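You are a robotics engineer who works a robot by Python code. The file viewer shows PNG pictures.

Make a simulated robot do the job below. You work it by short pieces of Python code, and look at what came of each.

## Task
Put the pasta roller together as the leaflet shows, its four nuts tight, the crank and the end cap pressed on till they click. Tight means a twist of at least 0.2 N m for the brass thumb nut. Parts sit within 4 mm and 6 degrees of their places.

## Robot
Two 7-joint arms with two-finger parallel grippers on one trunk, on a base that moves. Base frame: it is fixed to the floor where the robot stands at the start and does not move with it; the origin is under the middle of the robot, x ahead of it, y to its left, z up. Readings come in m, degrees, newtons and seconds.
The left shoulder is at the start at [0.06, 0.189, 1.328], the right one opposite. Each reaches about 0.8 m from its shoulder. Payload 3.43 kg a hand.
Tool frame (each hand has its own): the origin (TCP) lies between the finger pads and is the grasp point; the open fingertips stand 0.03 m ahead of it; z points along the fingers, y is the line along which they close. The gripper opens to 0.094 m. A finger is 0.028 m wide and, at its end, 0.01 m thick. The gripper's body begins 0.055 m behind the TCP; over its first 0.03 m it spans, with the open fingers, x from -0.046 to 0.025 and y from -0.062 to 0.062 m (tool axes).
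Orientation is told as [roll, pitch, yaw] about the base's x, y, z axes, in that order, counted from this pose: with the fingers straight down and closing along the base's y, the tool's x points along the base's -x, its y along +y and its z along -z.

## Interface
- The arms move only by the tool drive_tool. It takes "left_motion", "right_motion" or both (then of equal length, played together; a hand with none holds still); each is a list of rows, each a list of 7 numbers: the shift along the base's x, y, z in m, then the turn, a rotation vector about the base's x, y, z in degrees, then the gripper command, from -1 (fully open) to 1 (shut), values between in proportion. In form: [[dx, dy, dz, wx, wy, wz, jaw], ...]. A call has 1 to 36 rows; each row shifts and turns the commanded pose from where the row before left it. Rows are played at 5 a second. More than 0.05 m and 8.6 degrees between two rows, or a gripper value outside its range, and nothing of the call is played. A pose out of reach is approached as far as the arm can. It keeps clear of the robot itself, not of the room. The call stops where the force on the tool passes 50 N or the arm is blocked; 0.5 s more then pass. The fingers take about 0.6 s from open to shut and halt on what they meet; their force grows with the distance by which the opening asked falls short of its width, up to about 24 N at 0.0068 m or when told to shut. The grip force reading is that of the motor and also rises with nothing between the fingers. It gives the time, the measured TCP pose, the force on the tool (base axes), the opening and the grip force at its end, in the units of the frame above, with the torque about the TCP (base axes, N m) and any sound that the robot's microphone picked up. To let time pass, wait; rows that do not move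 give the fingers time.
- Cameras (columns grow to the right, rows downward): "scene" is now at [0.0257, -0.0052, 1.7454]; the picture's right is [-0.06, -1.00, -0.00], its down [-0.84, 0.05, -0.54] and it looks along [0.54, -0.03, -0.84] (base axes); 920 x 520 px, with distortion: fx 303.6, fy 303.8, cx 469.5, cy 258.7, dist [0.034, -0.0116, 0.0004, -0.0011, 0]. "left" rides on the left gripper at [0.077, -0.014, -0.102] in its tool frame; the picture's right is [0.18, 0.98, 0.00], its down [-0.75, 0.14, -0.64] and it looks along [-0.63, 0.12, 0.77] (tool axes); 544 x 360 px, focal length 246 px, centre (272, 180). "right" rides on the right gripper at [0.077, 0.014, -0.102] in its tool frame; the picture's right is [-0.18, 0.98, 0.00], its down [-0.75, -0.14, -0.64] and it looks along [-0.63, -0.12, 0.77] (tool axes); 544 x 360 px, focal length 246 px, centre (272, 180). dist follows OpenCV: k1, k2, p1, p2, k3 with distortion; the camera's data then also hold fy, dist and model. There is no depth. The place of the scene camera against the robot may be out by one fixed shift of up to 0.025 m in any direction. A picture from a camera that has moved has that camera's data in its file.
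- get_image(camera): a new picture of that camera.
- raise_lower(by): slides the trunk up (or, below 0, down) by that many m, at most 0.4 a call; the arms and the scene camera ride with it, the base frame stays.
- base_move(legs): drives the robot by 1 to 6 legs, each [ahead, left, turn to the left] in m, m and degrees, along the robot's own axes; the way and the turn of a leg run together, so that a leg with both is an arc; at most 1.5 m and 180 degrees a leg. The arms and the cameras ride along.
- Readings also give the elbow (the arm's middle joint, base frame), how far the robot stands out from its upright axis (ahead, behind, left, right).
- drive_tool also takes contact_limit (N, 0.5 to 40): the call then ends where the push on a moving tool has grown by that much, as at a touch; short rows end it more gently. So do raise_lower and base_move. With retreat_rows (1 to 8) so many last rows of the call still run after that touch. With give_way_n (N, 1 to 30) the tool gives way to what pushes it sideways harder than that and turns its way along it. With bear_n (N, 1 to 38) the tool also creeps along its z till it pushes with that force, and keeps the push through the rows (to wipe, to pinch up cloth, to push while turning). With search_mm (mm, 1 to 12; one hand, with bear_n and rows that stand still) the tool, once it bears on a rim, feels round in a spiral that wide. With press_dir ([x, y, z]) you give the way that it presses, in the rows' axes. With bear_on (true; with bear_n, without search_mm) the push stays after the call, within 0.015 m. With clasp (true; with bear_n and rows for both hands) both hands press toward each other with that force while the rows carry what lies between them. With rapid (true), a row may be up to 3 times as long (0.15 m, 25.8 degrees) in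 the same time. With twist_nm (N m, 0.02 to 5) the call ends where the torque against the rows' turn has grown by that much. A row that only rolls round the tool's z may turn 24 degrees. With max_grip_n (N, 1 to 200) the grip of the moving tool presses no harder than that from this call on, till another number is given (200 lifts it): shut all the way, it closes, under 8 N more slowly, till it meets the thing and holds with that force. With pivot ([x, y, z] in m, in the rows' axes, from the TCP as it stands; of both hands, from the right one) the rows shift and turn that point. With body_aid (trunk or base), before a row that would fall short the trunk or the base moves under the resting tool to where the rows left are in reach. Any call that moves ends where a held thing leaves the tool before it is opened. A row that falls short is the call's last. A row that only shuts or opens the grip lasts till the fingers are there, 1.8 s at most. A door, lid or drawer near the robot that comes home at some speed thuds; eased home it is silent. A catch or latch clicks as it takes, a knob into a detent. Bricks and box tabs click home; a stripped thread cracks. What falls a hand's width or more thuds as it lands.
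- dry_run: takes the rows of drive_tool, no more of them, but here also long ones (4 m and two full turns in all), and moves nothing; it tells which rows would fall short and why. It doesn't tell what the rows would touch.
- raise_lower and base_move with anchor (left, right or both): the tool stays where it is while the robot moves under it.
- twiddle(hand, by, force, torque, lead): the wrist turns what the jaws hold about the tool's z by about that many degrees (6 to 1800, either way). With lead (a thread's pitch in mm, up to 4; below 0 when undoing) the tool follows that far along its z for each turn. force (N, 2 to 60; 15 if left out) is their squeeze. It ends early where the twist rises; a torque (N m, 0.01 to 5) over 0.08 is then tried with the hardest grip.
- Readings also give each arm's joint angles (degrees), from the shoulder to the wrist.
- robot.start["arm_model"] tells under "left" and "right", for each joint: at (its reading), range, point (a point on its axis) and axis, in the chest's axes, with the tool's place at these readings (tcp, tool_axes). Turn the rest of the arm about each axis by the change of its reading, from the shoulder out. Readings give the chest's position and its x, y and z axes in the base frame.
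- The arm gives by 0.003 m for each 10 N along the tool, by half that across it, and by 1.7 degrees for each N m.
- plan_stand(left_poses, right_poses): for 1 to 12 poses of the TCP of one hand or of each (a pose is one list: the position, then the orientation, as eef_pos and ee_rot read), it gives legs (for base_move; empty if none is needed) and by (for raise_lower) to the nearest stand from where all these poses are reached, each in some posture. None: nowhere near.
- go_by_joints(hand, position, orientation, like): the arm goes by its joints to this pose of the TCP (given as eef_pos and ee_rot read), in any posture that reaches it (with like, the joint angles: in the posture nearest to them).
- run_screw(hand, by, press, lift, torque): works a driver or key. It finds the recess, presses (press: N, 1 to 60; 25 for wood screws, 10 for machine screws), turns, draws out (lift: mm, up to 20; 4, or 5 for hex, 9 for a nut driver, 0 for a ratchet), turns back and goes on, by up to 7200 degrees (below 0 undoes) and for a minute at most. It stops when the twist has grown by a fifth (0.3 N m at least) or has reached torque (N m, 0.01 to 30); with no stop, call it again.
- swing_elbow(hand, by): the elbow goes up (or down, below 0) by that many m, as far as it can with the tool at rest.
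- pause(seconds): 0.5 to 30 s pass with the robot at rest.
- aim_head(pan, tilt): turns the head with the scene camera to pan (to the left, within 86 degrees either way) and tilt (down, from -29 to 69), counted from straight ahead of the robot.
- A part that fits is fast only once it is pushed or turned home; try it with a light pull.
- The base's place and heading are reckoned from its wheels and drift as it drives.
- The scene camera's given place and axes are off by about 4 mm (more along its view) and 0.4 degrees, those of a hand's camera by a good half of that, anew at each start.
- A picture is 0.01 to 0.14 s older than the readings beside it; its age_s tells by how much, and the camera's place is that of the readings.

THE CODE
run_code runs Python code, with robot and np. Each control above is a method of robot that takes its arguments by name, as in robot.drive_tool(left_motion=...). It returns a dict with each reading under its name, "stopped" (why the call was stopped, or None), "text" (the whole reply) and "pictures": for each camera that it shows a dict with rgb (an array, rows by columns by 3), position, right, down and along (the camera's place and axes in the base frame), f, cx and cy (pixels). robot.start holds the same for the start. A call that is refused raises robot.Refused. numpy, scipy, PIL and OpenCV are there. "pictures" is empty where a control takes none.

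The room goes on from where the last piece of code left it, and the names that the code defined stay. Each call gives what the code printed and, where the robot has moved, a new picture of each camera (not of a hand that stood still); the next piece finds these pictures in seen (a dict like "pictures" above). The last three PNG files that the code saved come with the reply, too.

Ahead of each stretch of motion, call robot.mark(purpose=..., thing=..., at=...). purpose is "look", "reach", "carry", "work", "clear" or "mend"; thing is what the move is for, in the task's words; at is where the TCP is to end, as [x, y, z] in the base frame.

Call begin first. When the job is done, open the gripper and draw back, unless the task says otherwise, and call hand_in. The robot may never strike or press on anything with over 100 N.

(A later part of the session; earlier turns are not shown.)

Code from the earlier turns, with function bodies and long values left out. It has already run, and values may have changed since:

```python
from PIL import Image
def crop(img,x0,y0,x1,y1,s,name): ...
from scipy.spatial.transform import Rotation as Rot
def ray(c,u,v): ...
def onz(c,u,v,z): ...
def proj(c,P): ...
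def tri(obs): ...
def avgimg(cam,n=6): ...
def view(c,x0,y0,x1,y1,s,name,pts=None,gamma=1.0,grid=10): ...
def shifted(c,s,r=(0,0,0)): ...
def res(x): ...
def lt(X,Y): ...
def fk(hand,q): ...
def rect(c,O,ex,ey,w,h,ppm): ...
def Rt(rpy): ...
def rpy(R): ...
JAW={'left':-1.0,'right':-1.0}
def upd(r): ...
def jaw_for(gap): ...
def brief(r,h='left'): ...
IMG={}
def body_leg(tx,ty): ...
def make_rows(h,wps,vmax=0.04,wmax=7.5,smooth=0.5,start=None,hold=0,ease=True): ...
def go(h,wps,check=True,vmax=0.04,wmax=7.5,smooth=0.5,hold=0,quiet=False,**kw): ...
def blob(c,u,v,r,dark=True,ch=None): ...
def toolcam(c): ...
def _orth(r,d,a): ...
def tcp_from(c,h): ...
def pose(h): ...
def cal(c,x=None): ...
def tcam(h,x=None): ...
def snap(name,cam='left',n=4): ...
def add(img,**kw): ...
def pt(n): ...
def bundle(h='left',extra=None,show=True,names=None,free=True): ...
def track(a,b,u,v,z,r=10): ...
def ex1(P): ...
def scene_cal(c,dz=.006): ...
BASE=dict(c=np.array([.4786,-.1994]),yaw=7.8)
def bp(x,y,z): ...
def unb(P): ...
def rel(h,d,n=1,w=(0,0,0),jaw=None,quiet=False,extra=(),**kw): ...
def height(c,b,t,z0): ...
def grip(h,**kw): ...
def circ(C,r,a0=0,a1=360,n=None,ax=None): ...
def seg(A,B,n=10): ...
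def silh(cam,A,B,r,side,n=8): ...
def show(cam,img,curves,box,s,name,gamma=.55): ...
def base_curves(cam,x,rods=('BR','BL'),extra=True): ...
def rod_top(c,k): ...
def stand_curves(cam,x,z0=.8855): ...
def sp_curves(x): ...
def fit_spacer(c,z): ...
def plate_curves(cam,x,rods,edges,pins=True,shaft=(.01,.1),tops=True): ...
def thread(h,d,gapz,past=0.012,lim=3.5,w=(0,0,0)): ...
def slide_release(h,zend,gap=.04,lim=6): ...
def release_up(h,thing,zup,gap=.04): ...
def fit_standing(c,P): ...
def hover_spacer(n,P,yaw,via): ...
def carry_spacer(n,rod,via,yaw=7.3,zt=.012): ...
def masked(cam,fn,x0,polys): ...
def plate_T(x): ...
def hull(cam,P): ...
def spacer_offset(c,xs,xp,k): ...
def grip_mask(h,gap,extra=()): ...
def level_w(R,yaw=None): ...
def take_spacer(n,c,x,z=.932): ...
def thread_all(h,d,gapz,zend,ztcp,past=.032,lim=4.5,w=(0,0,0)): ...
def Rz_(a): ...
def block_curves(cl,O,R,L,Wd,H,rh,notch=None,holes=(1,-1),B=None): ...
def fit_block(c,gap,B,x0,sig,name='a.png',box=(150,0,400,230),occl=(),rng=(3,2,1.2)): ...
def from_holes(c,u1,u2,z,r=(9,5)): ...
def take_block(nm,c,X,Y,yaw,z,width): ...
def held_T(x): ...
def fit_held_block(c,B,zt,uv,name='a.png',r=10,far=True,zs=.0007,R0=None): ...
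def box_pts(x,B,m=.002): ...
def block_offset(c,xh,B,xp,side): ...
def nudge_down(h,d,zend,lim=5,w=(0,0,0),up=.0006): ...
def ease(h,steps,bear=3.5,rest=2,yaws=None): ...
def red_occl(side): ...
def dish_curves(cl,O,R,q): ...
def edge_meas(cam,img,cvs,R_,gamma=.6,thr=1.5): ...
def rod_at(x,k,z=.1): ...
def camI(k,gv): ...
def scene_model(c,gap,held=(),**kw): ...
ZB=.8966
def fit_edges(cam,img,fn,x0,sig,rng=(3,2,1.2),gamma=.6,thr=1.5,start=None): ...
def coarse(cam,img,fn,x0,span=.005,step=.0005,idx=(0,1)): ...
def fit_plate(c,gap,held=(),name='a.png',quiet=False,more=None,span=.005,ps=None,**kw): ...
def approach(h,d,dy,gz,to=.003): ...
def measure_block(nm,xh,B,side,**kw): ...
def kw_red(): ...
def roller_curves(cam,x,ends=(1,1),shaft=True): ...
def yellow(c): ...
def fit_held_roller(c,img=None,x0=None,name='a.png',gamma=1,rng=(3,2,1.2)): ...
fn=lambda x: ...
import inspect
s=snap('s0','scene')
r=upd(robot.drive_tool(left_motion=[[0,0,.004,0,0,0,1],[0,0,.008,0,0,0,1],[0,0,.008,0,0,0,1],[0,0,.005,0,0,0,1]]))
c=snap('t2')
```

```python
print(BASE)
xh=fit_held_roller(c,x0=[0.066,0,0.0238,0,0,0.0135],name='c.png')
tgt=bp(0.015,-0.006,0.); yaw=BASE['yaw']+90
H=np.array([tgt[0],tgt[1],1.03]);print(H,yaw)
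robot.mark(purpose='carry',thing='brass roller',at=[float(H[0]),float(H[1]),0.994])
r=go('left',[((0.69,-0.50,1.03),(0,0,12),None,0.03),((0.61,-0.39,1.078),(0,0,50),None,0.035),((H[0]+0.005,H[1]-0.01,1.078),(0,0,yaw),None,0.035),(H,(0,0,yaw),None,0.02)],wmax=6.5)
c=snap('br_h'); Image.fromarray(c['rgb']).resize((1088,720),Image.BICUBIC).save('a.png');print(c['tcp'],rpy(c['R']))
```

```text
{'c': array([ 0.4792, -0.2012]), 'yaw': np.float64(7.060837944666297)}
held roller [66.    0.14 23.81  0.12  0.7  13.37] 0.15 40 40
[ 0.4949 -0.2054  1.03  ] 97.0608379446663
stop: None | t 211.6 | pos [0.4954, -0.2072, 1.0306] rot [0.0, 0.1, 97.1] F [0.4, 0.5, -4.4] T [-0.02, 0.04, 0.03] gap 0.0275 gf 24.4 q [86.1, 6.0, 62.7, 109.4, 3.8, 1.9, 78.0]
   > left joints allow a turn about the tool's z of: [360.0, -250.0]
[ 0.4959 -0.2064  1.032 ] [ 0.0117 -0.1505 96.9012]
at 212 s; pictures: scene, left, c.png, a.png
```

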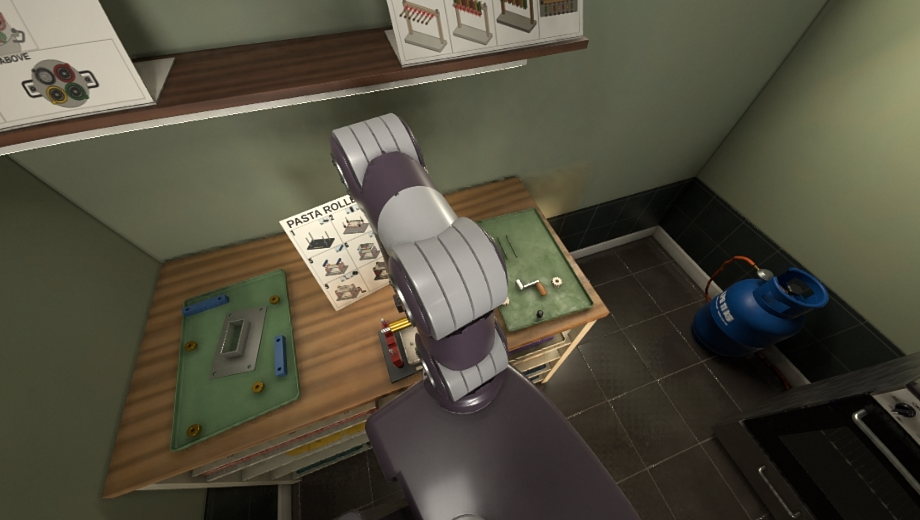

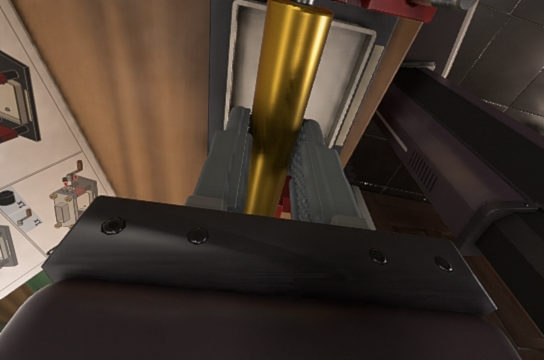

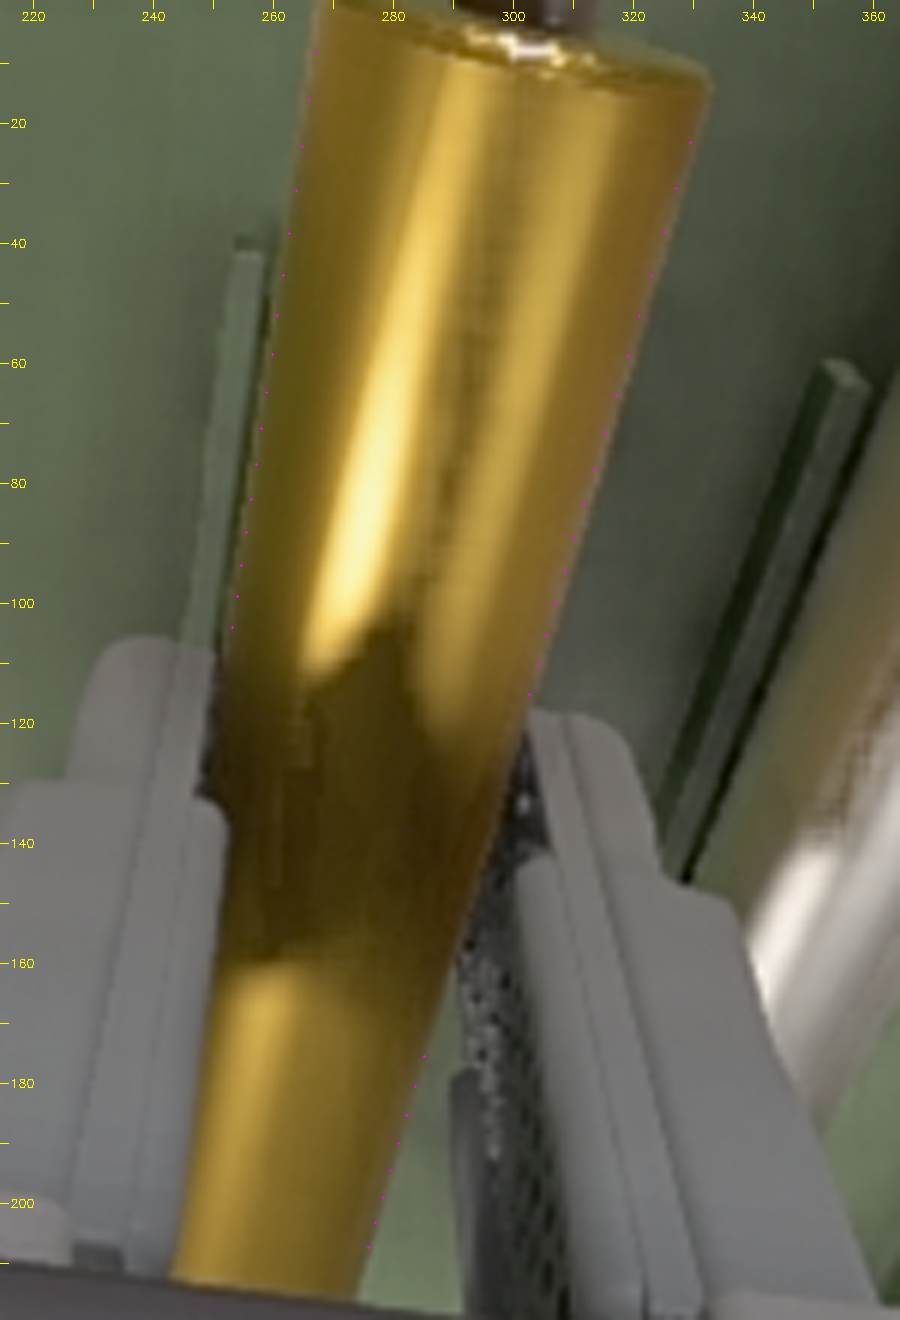

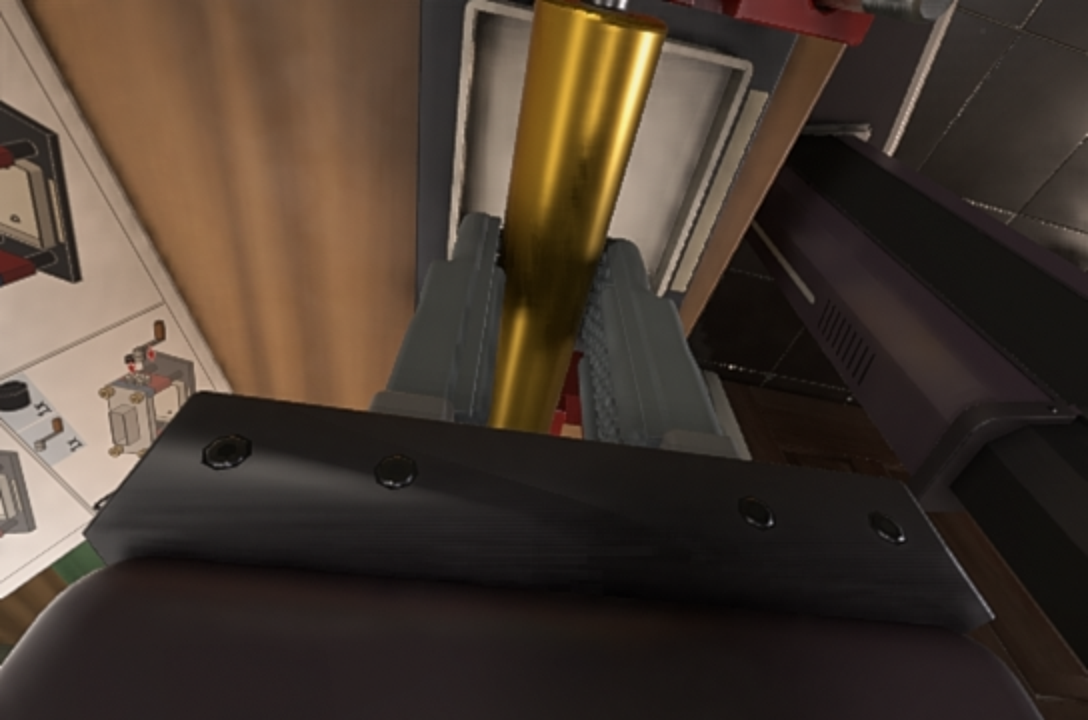

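```python
def held_roller_pts(c,xa=0.066,z=0.0238,r=.0145):
    P=np.array([[x,y,z+dz] for x in(xa+.057,xa-.172) for y in(-r,r) for dz in(-r,r)]);return c['tcp']+P@c['R'].T
def red_edges(side,x):
    O,R=plate_T(x);zt=.0345+.045;out=[]
    for yy in(side*.075,side*.095):
        for a,b in((-.056,-.0205),(-.0095,.0095),(.0205,.056)):
            out.append(O+np.linspace([a,yy,zt],[b,yy,zt],6)@R.T)
    return out
import types
kw=kw_red();kw['occl']=kw['occl']+[held_roller_pts(c)]
try:
    xp=fit_plate(c,0.0275,(),'a.png',**kw)
except Exception as e:
    print('err',e)
x0=np.array([*BASE['c'],BASE['yaw'],ZB,0,0])
show(c,c['rgb'],red_edges(-1,xp)+red_edges(1,xp),(200,0,480,240),5,'b.png',gamma=.7)
```

```text
plate [ 478.56 -202.      6.93  895.7     0.18   -0.19] 0.45 57 60
at 212 s; pictures: a.png, b.png
```

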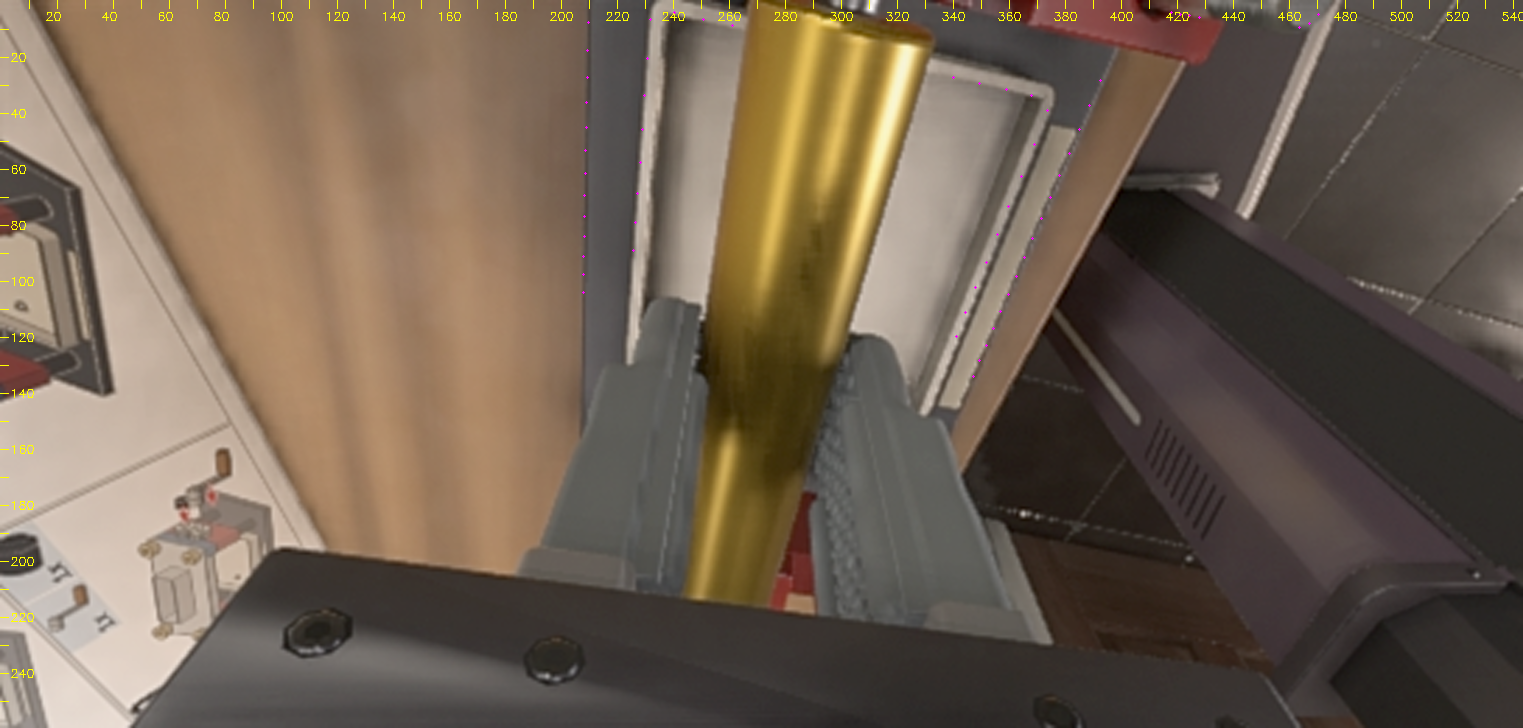

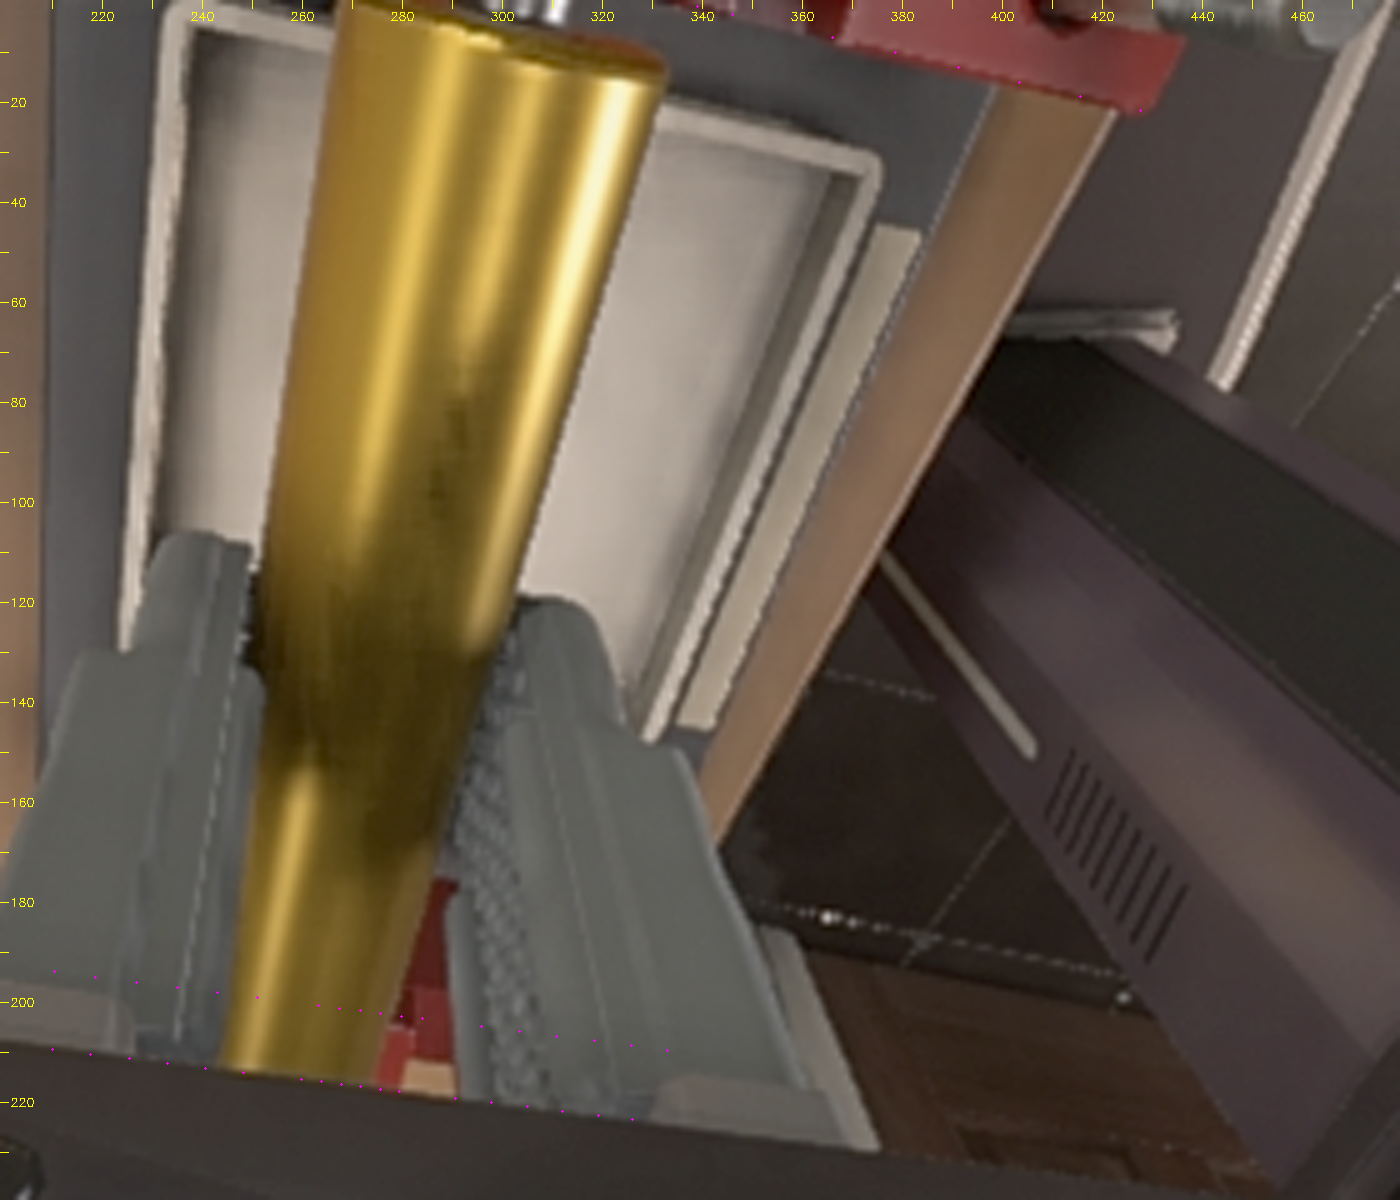

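```python
def roller_in_plate(c,xh,xp):
    O,Rp=plate_T(xp);A=np.array(xh[:3]);u=Rot.from_euler('yz',[xh[4],xh[3]],degrees=True).as_matrix()@np.array([-1.,0,0])
    out=[]
    for s in(-0.013,0,.072,.144,.157):
        P=c['tcp']+c['R']@(A+u*s);out.append((P-O)@Rp)
    return np.array(out)
xh=fit_held_roller(c,x0=xh,name='c.png')
print((roller_in_plate(c,xh,xp)*1e3).round(1))
tc=tcam('left')
show(tc,c['rgb'],[circ(np.array([xa,0,.0238]),.0134,-80,80,15,ax=(np.array([0,0,-1.]),np.array([0,1.,0]))) for xa in(.064,.066,.068)],(255,0,345,40),12,'b.png',gamma=.7)
```

```text
held roller [66.    0.08 23.79 -0.07  0.2  13.53] 0.17 39 40
[[ 17.  -85.1 112.5]
 [ 17.  -72.1 112.5]
 [ 17.   -0.1 112.2]
 [ 16.9  71.9 112. ]
 [ 16.9  84.9 111.9]]
at 212 s; pictures: c.png, b.png
```

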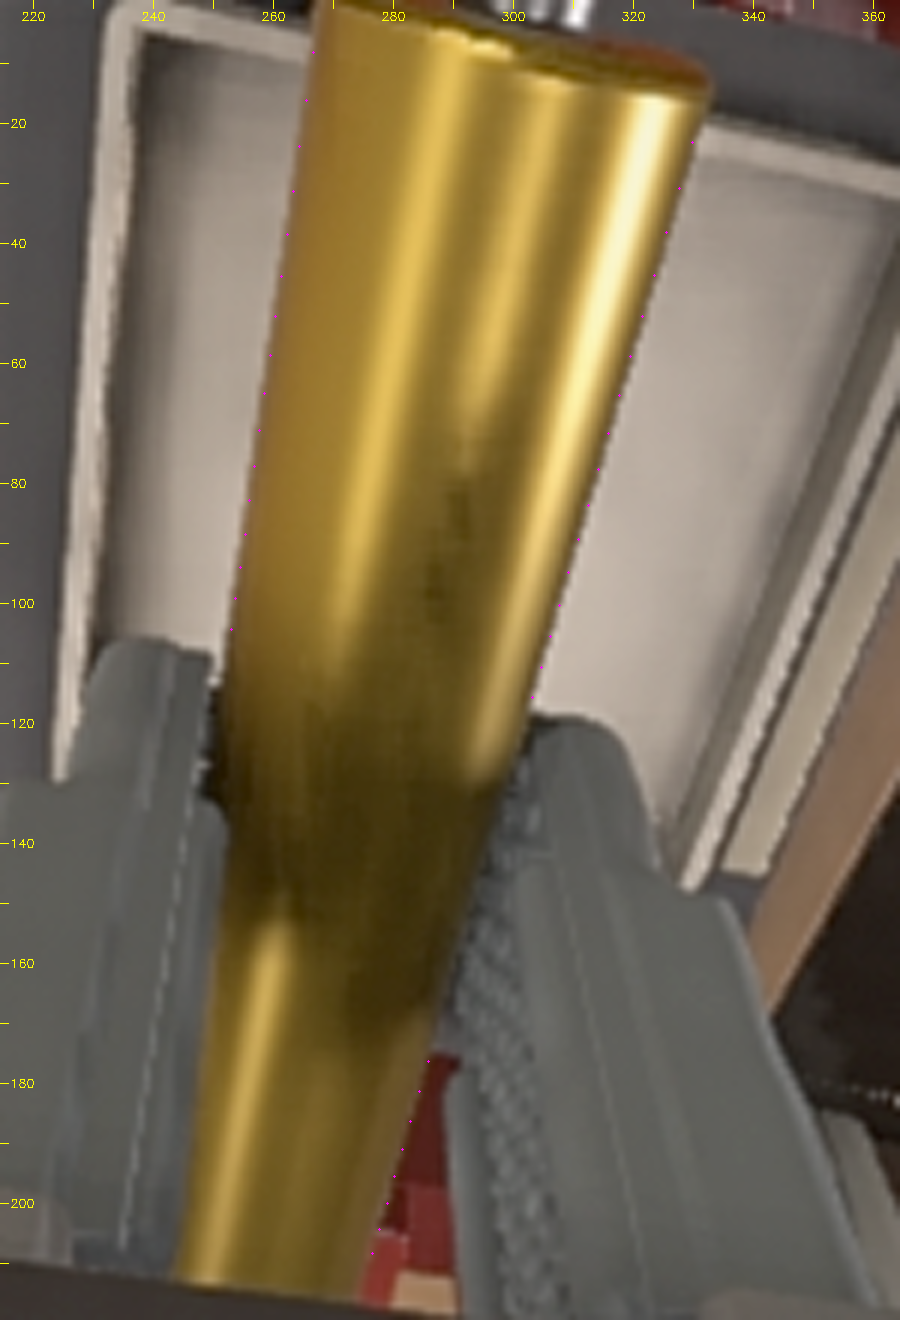

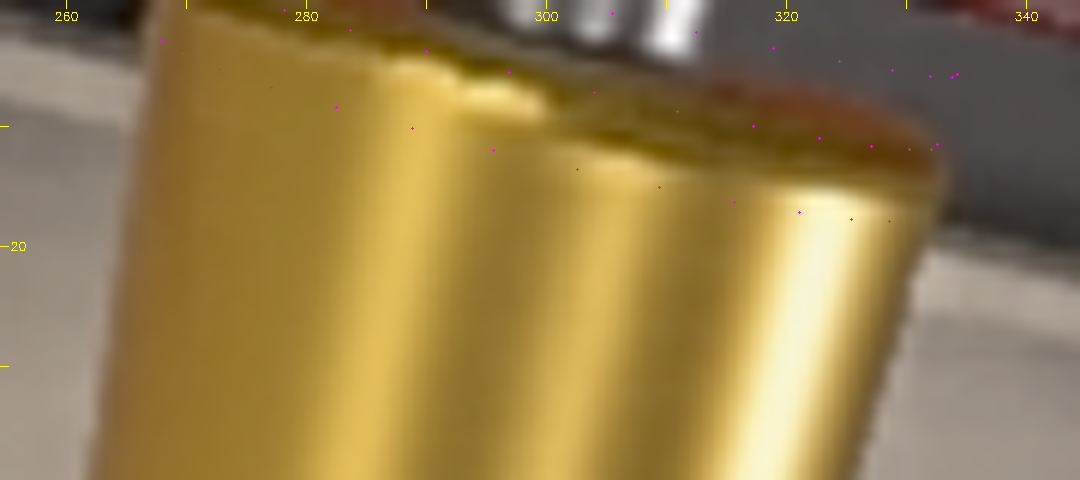

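```python
O,Rp=plate_T(xp);d=Rp@np.array([-.0019,0,0])
rows=[[d[0]/2,d[1]/2,-.005,0,0,0,1]]*2+[[0,0,-.005,0,0,0,1]]*5+[[0,0,-.0025,0,0,0,1]]*3
r=upd(robot.drive_tool(left_motion=[list(map(float,x)) for x in rows],contact_limit=4.5));brief(r)
c=snap('br_d');print(c['tcp'])
xh=fit_held_roller(c,x0=xh,name='c.png');print((roller_in_plate(c,xh,xp)*1e3).round(1))
Image.fromarray(c['rgb']).resize((1088,720),Image.BICUBIC).save('a.png')
```

```text
stop: stopped in row 9 (left hand): the force on the tool changed by as much as was asked; the commanded pose now lies on the row's line, as far along as the tool got | t 213.9 | pos [0.4948, -0.2073, 0.9965] rot [-0.1, 0.2, 97.1] F [-0.4, 0.7, -4.9] T [-0.05, -0.01, 0.01] gap 0.0275 gf 24.3 q [86.4, 5.7, 75.4, 97.6, 8.1, 1.3, 73.4]
   > left joints allow a turn about the tool's z of: [360.0, -250.0]
   > stopped in row 9 (left hand): the force on the tool changed by as much as was asked; the commanded pose now lies on the row's line, as far along as the tool got
[ 0.494  -0.2058  0.9951]
held roller [66.    0.19 23.79  0.16  0.27 13.53] 0.28 40 40
[[ 15.  -84.5  75.9]
 [ 15.1 -71.5  75.8]
 [ 15.2   0.5  75.2]
 [ 15.3  72.5  74.6]
 [ 15.3  85.5  74.5]]
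at 214 s; pictures: scene, left, c.png, a.png
```

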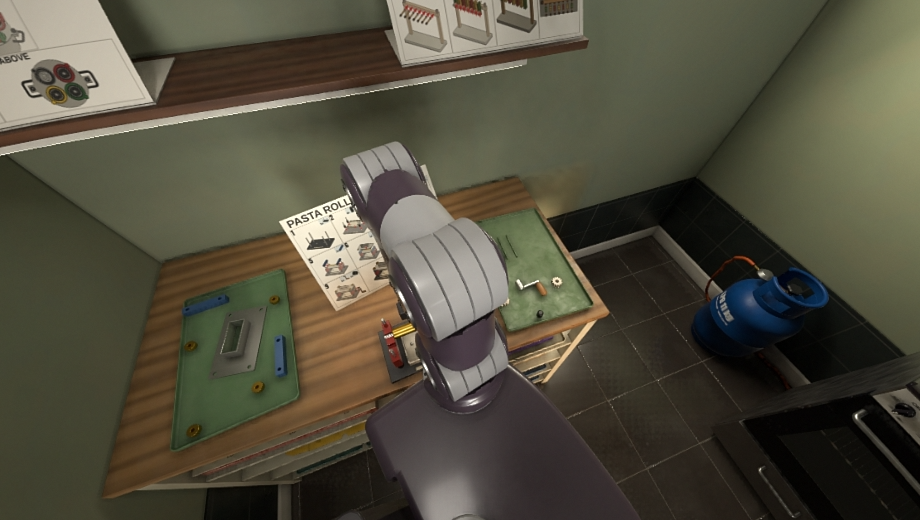

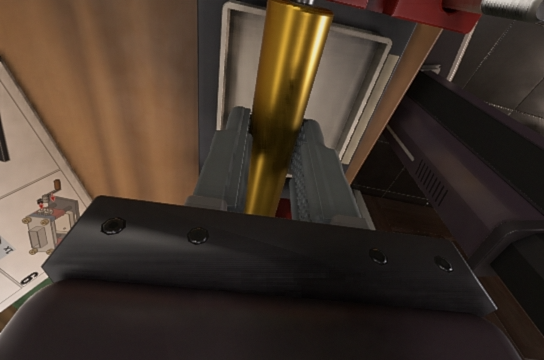

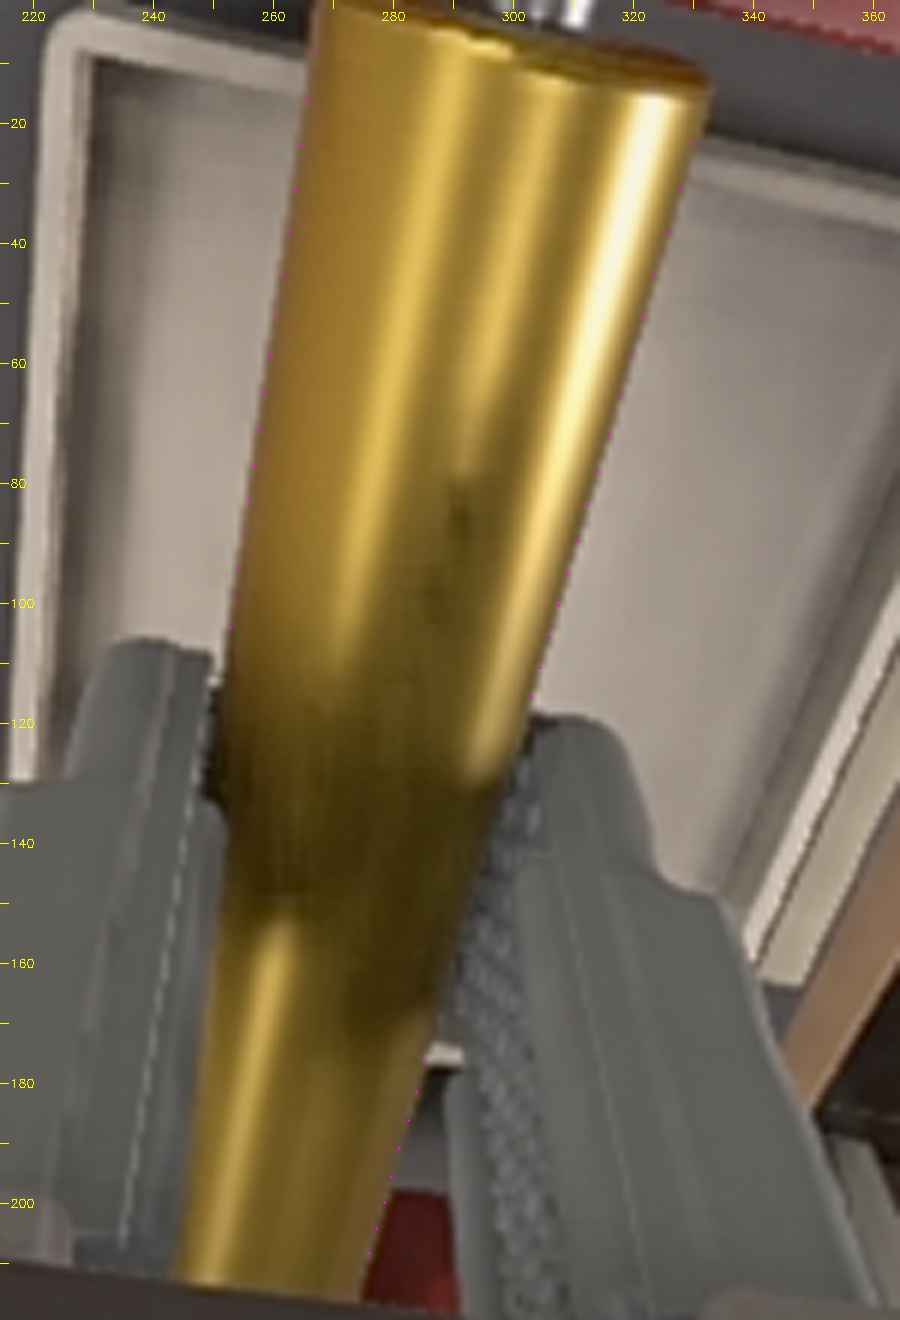

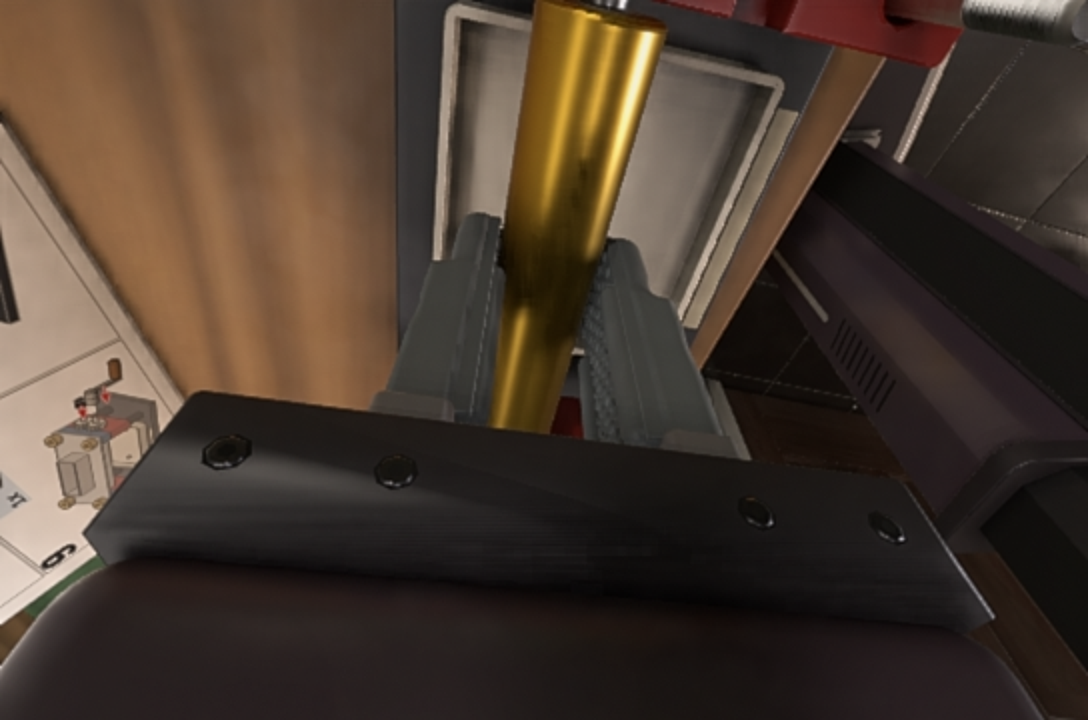

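```python
xs0=np.array([0.7247,-0.4745,0.899,1.4,0,0.144,0.0135,0.005])
for nm in('t0','t2'):
    cc=cal(IMG[nm])
    def fn(x):
        C=np.array(x[:3]);u=Rz_(x[3])@np.array([1.,0,0]);A=C-u*.072
        return [silh(cc,A+u*.004,A+u*.05,.0135,s,16) for s in(1,-1)]+[silh(cc,A+u*.05,A+u*.085,.0135,-1,8)]
    x,rms,n,N=fit_edges(cc,cc['rgb'],fn,[0.7247,-0.4745,0.899,1.4],[1e-6,.002,.0003,.7],rng=(3,2,1.2))
    print(nm,x,rms,n,N)
    show(cc,cc['rgb'],fn(x)+roller_curves(cc,[*x,0,.144,.0135,.005],ends=(1,0))[2:],(320,0,490,200),5,'a.png' if nm=='t0' else 'b.png',gamma=.7)
# tilted pose for the steel roller
def steel_pose(th,h=0.,yl=-0.006,za=0.0238,c_=None,yaw_=None):
    yaw_=BASE['yaw'] if yaw_ is None else yaw_
    Rp=Rz_(yaw_);R=Rp@Rot.from_euler('y',-th,degrees=True).as_matrix()@Rt((0,0,90))
    A=np.array([*(BASE['c'] if c_ is None else c_),ZB])+Rp@np.array([-.015,yl,.075+h])
    return A-R[:,2]*za,R
P,R=steel_pose(52);print(P,R.round(2),rpy(R))
try: print(robot.plan_stand(left_poses=[[*map(float,P),*map(float,rpy(R))]])['text'])
except Exception as e: print(e)
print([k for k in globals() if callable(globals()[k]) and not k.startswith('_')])
```

```text
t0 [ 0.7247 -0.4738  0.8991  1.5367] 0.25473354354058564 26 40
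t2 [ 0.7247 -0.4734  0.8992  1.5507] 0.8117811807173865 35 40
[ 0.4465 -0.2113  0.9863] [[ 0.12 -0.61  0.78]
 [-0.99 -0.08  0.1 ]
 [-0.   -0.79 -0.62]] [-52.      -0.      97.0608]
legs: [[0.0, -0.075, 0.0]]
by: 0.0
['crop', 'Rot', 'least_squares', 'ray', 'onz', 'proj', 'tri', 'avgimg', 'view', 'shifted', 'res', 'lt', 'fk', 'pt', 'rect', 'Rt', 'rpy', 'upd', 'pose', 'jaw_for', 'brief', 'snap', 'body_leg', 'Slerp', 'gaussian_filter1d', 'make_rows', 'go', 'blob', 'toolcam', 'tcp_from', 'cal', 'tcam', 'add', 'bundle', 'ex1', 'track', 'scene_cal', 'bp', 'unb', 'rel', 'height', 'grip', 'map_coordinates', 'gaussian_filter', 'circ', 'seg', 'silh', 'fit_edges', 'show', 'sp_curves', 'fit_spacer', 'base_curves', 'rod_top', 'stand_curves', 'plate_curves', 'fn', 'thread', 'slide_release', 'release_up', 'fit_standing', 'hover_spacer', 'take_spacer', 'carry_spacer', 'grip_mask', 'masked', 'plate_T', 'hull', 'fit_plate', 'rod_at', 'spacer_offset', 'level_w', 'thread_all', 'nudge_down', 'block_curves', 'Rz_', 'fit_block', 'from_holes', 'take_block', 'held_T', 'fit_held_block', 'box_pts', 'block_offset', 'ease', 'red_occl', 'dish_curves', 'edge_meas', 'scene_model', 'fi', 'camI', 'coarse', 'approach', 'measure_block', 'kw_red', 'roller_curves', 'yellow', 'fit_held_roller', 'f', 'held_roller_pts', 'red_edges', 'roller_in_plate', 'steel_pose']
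at 214 s; pictures: scene, a.png, b.png
```

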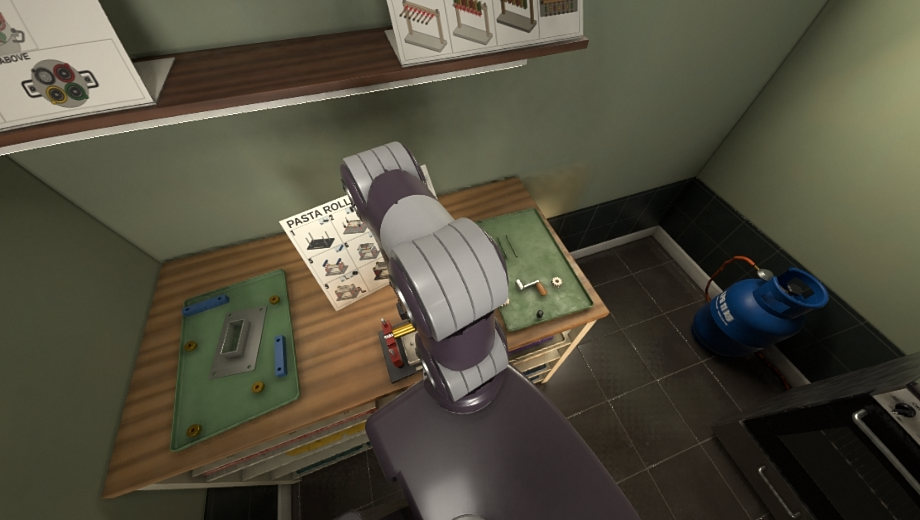

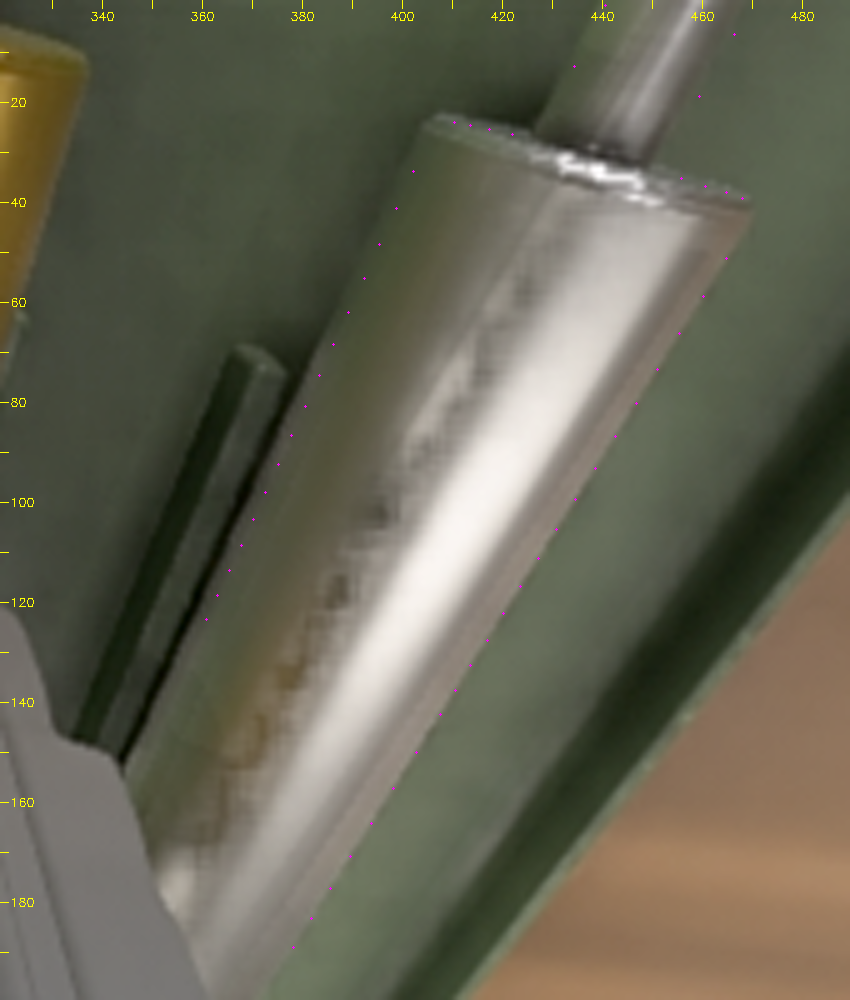

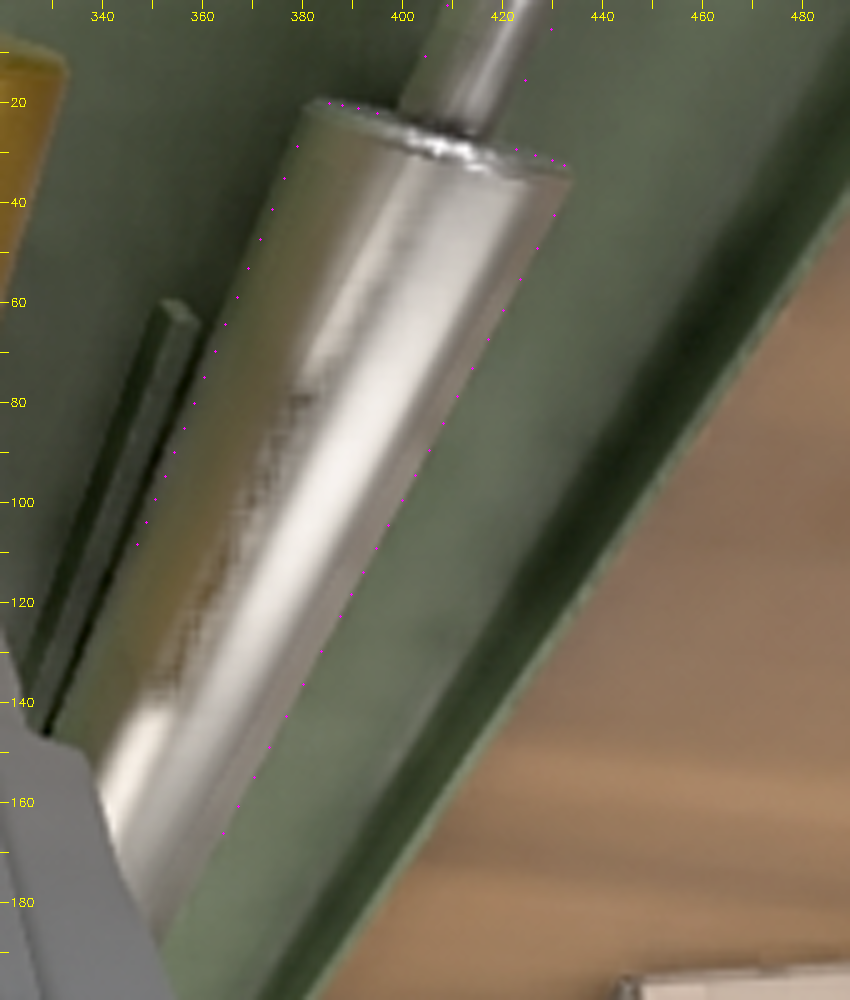

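```python
p,R=pose('left')
robot.mark(purpose='clear',thing='brass roller',at=[float(p[0]),float(p[1]),1.07])
j=jaw_for(.034)
r=upd(robot.drive_tool(left_motion=[[0,0,0,0,0,0,j]]+[[0,0,dz,0,0,0,j] for dz in(.012,.03,.032)]));JAW['left']=j;brief(r)
c=snap('br_done');Image.fromarray(c['rgb']).resize((1088,720),Image.BICUBIC).save('b.png')
G=np.array([0.7247-.006,-0.4737-.0002,0.95])
robot.mark(purpose='reach',thing='steel roller',at=[float(G[0]),float(G[1]),0.923])
j=jaw_for(.033)
r=go('left',[((0.60,-0.34,1.075),(0,0,52),j),((0.70,-0.455,1.02),(0,0,6),j),((G[0],G[1],0.985),(0,0,1.5),j,.03),(G,(0,0,1.5),j,.02)],wmax=7.5)
c=snap('st_h');print(c['tcp']);Image.fromarray(c['rgb']).resize((1088,720),Image.BICUBIC).save('a.png')
```

```text
stop: None | t 215.5 | pos [0.492, -0.2079, 1.0674] rot [-0.1, 0.2, 97.1] F [-0.5, 0.2, 0.1] T [-0.02, -0.01, -0.02] gap 0.0346 gf 0.0 q [86.4, -3.6, 61.2, 114.0, 1.3, 8.3, 80.3]
   > left joints allow a turn about the tool's z of: [250.0, -250.0]
stop: None | t 219.9 | pos [0.72, -0.4753, 0.9499] rot [-0.3, 0.1, 1.7] F [0.0, 0.4, -0.4] T [0.0, 0.01, -0.01] gap 0.0331 gf 0.1 q [45.5, 61.1, 32.8, 49.7, 0.5, 36.3, 26.7]
   > left joints allow a turn about the tool's z of: [200.0, -140.0]
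[ 0.72   -0.4734  0.9498]
at 220 s; pictures: scene, left, b.png, a.png
```

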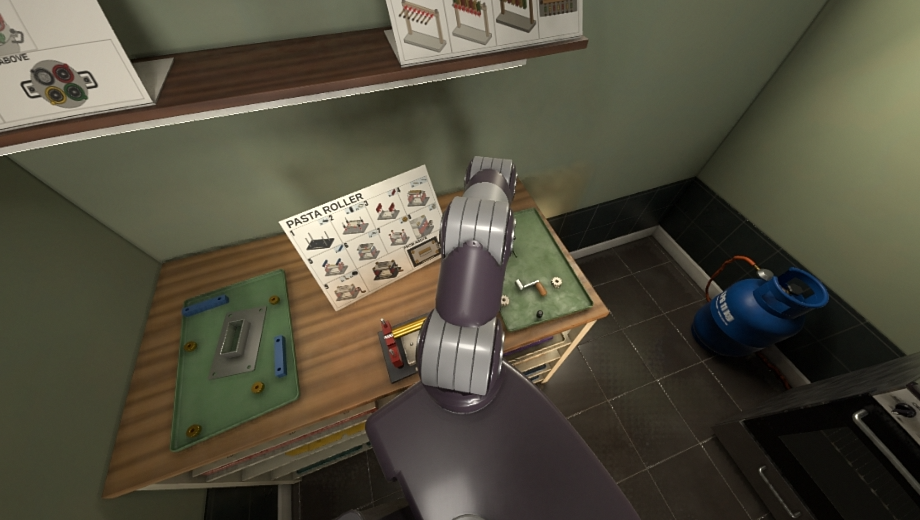

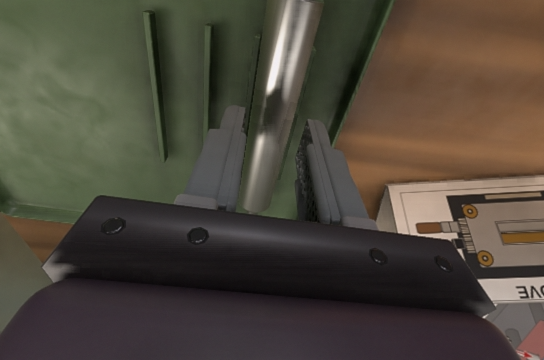

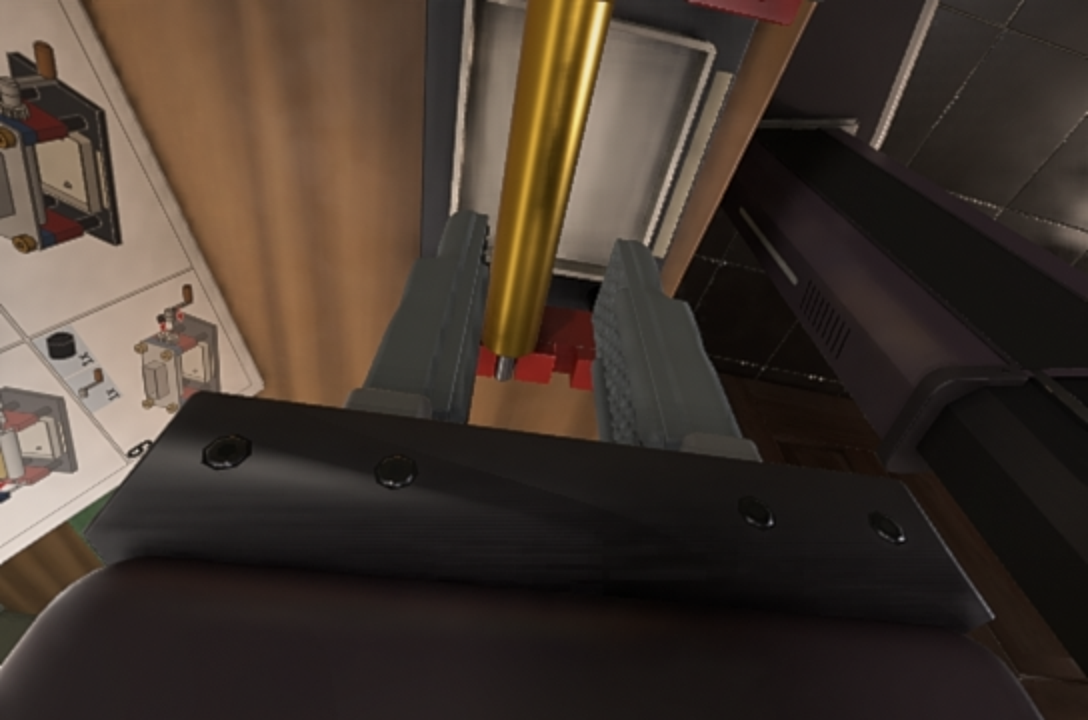

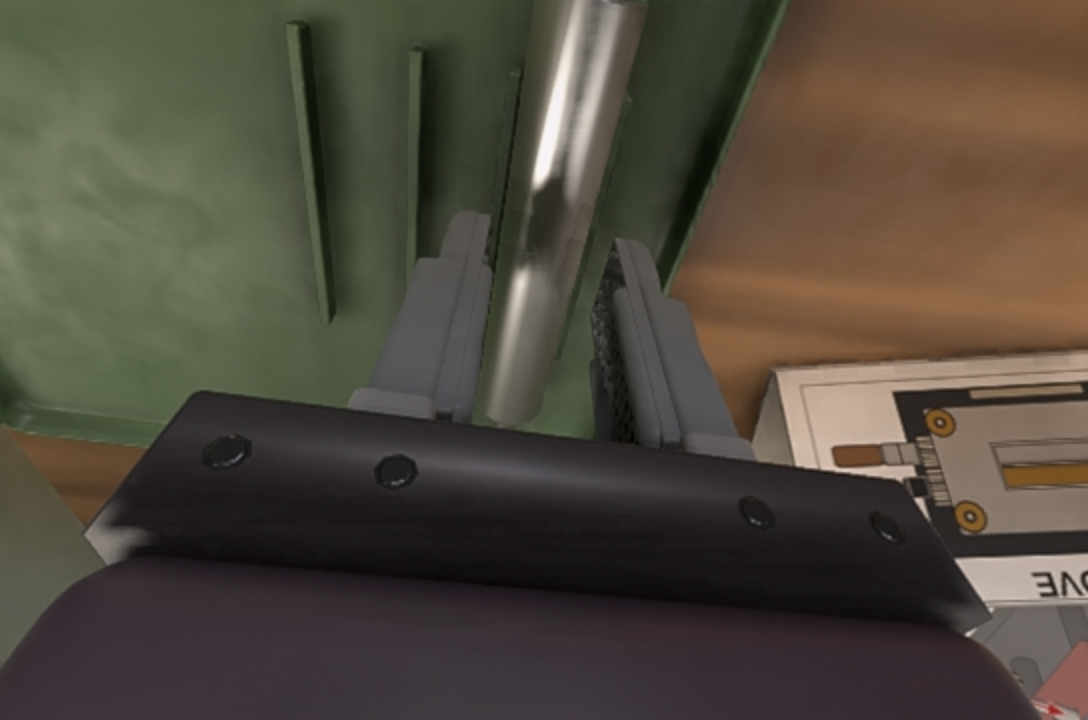

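```python
def fn(x):
    C=np.array(x[:3]);u=Rz_(x[3])@np.array([1.,0,0]);A=C-u*.072
    return [silh(c,A+u*.004,A+u*.07,.0135,s,20) for s in(1,-1)]+[silh(c,A+u*.07,A+u*.138,.0135,-1,12)]
x,rms,n,N=fit_edges(c,c['rgb'],fn,[0.7247,-0.4738,0.899,1.5],[1e-6,.002,.0003,.5],rng=(3,2,1.2));print(x,rms,n,N)
show(c,c['rgb'],fn(x)+roller_curves(c,[*x,0,.144,.0135,.005],ends=(1,1))[2:],(215,0,365,220),5,'a.png',gamma=.7)
print((np.array(x[:3])-c['tcp'])@c['R'])
```

```text
[ 0.7247 -0.4737  0.8996  1.4837] 0.5516217672254649 50 52
[-0.0046 -0.0002  0.0502]
at 220 s; pictures: a.png
```

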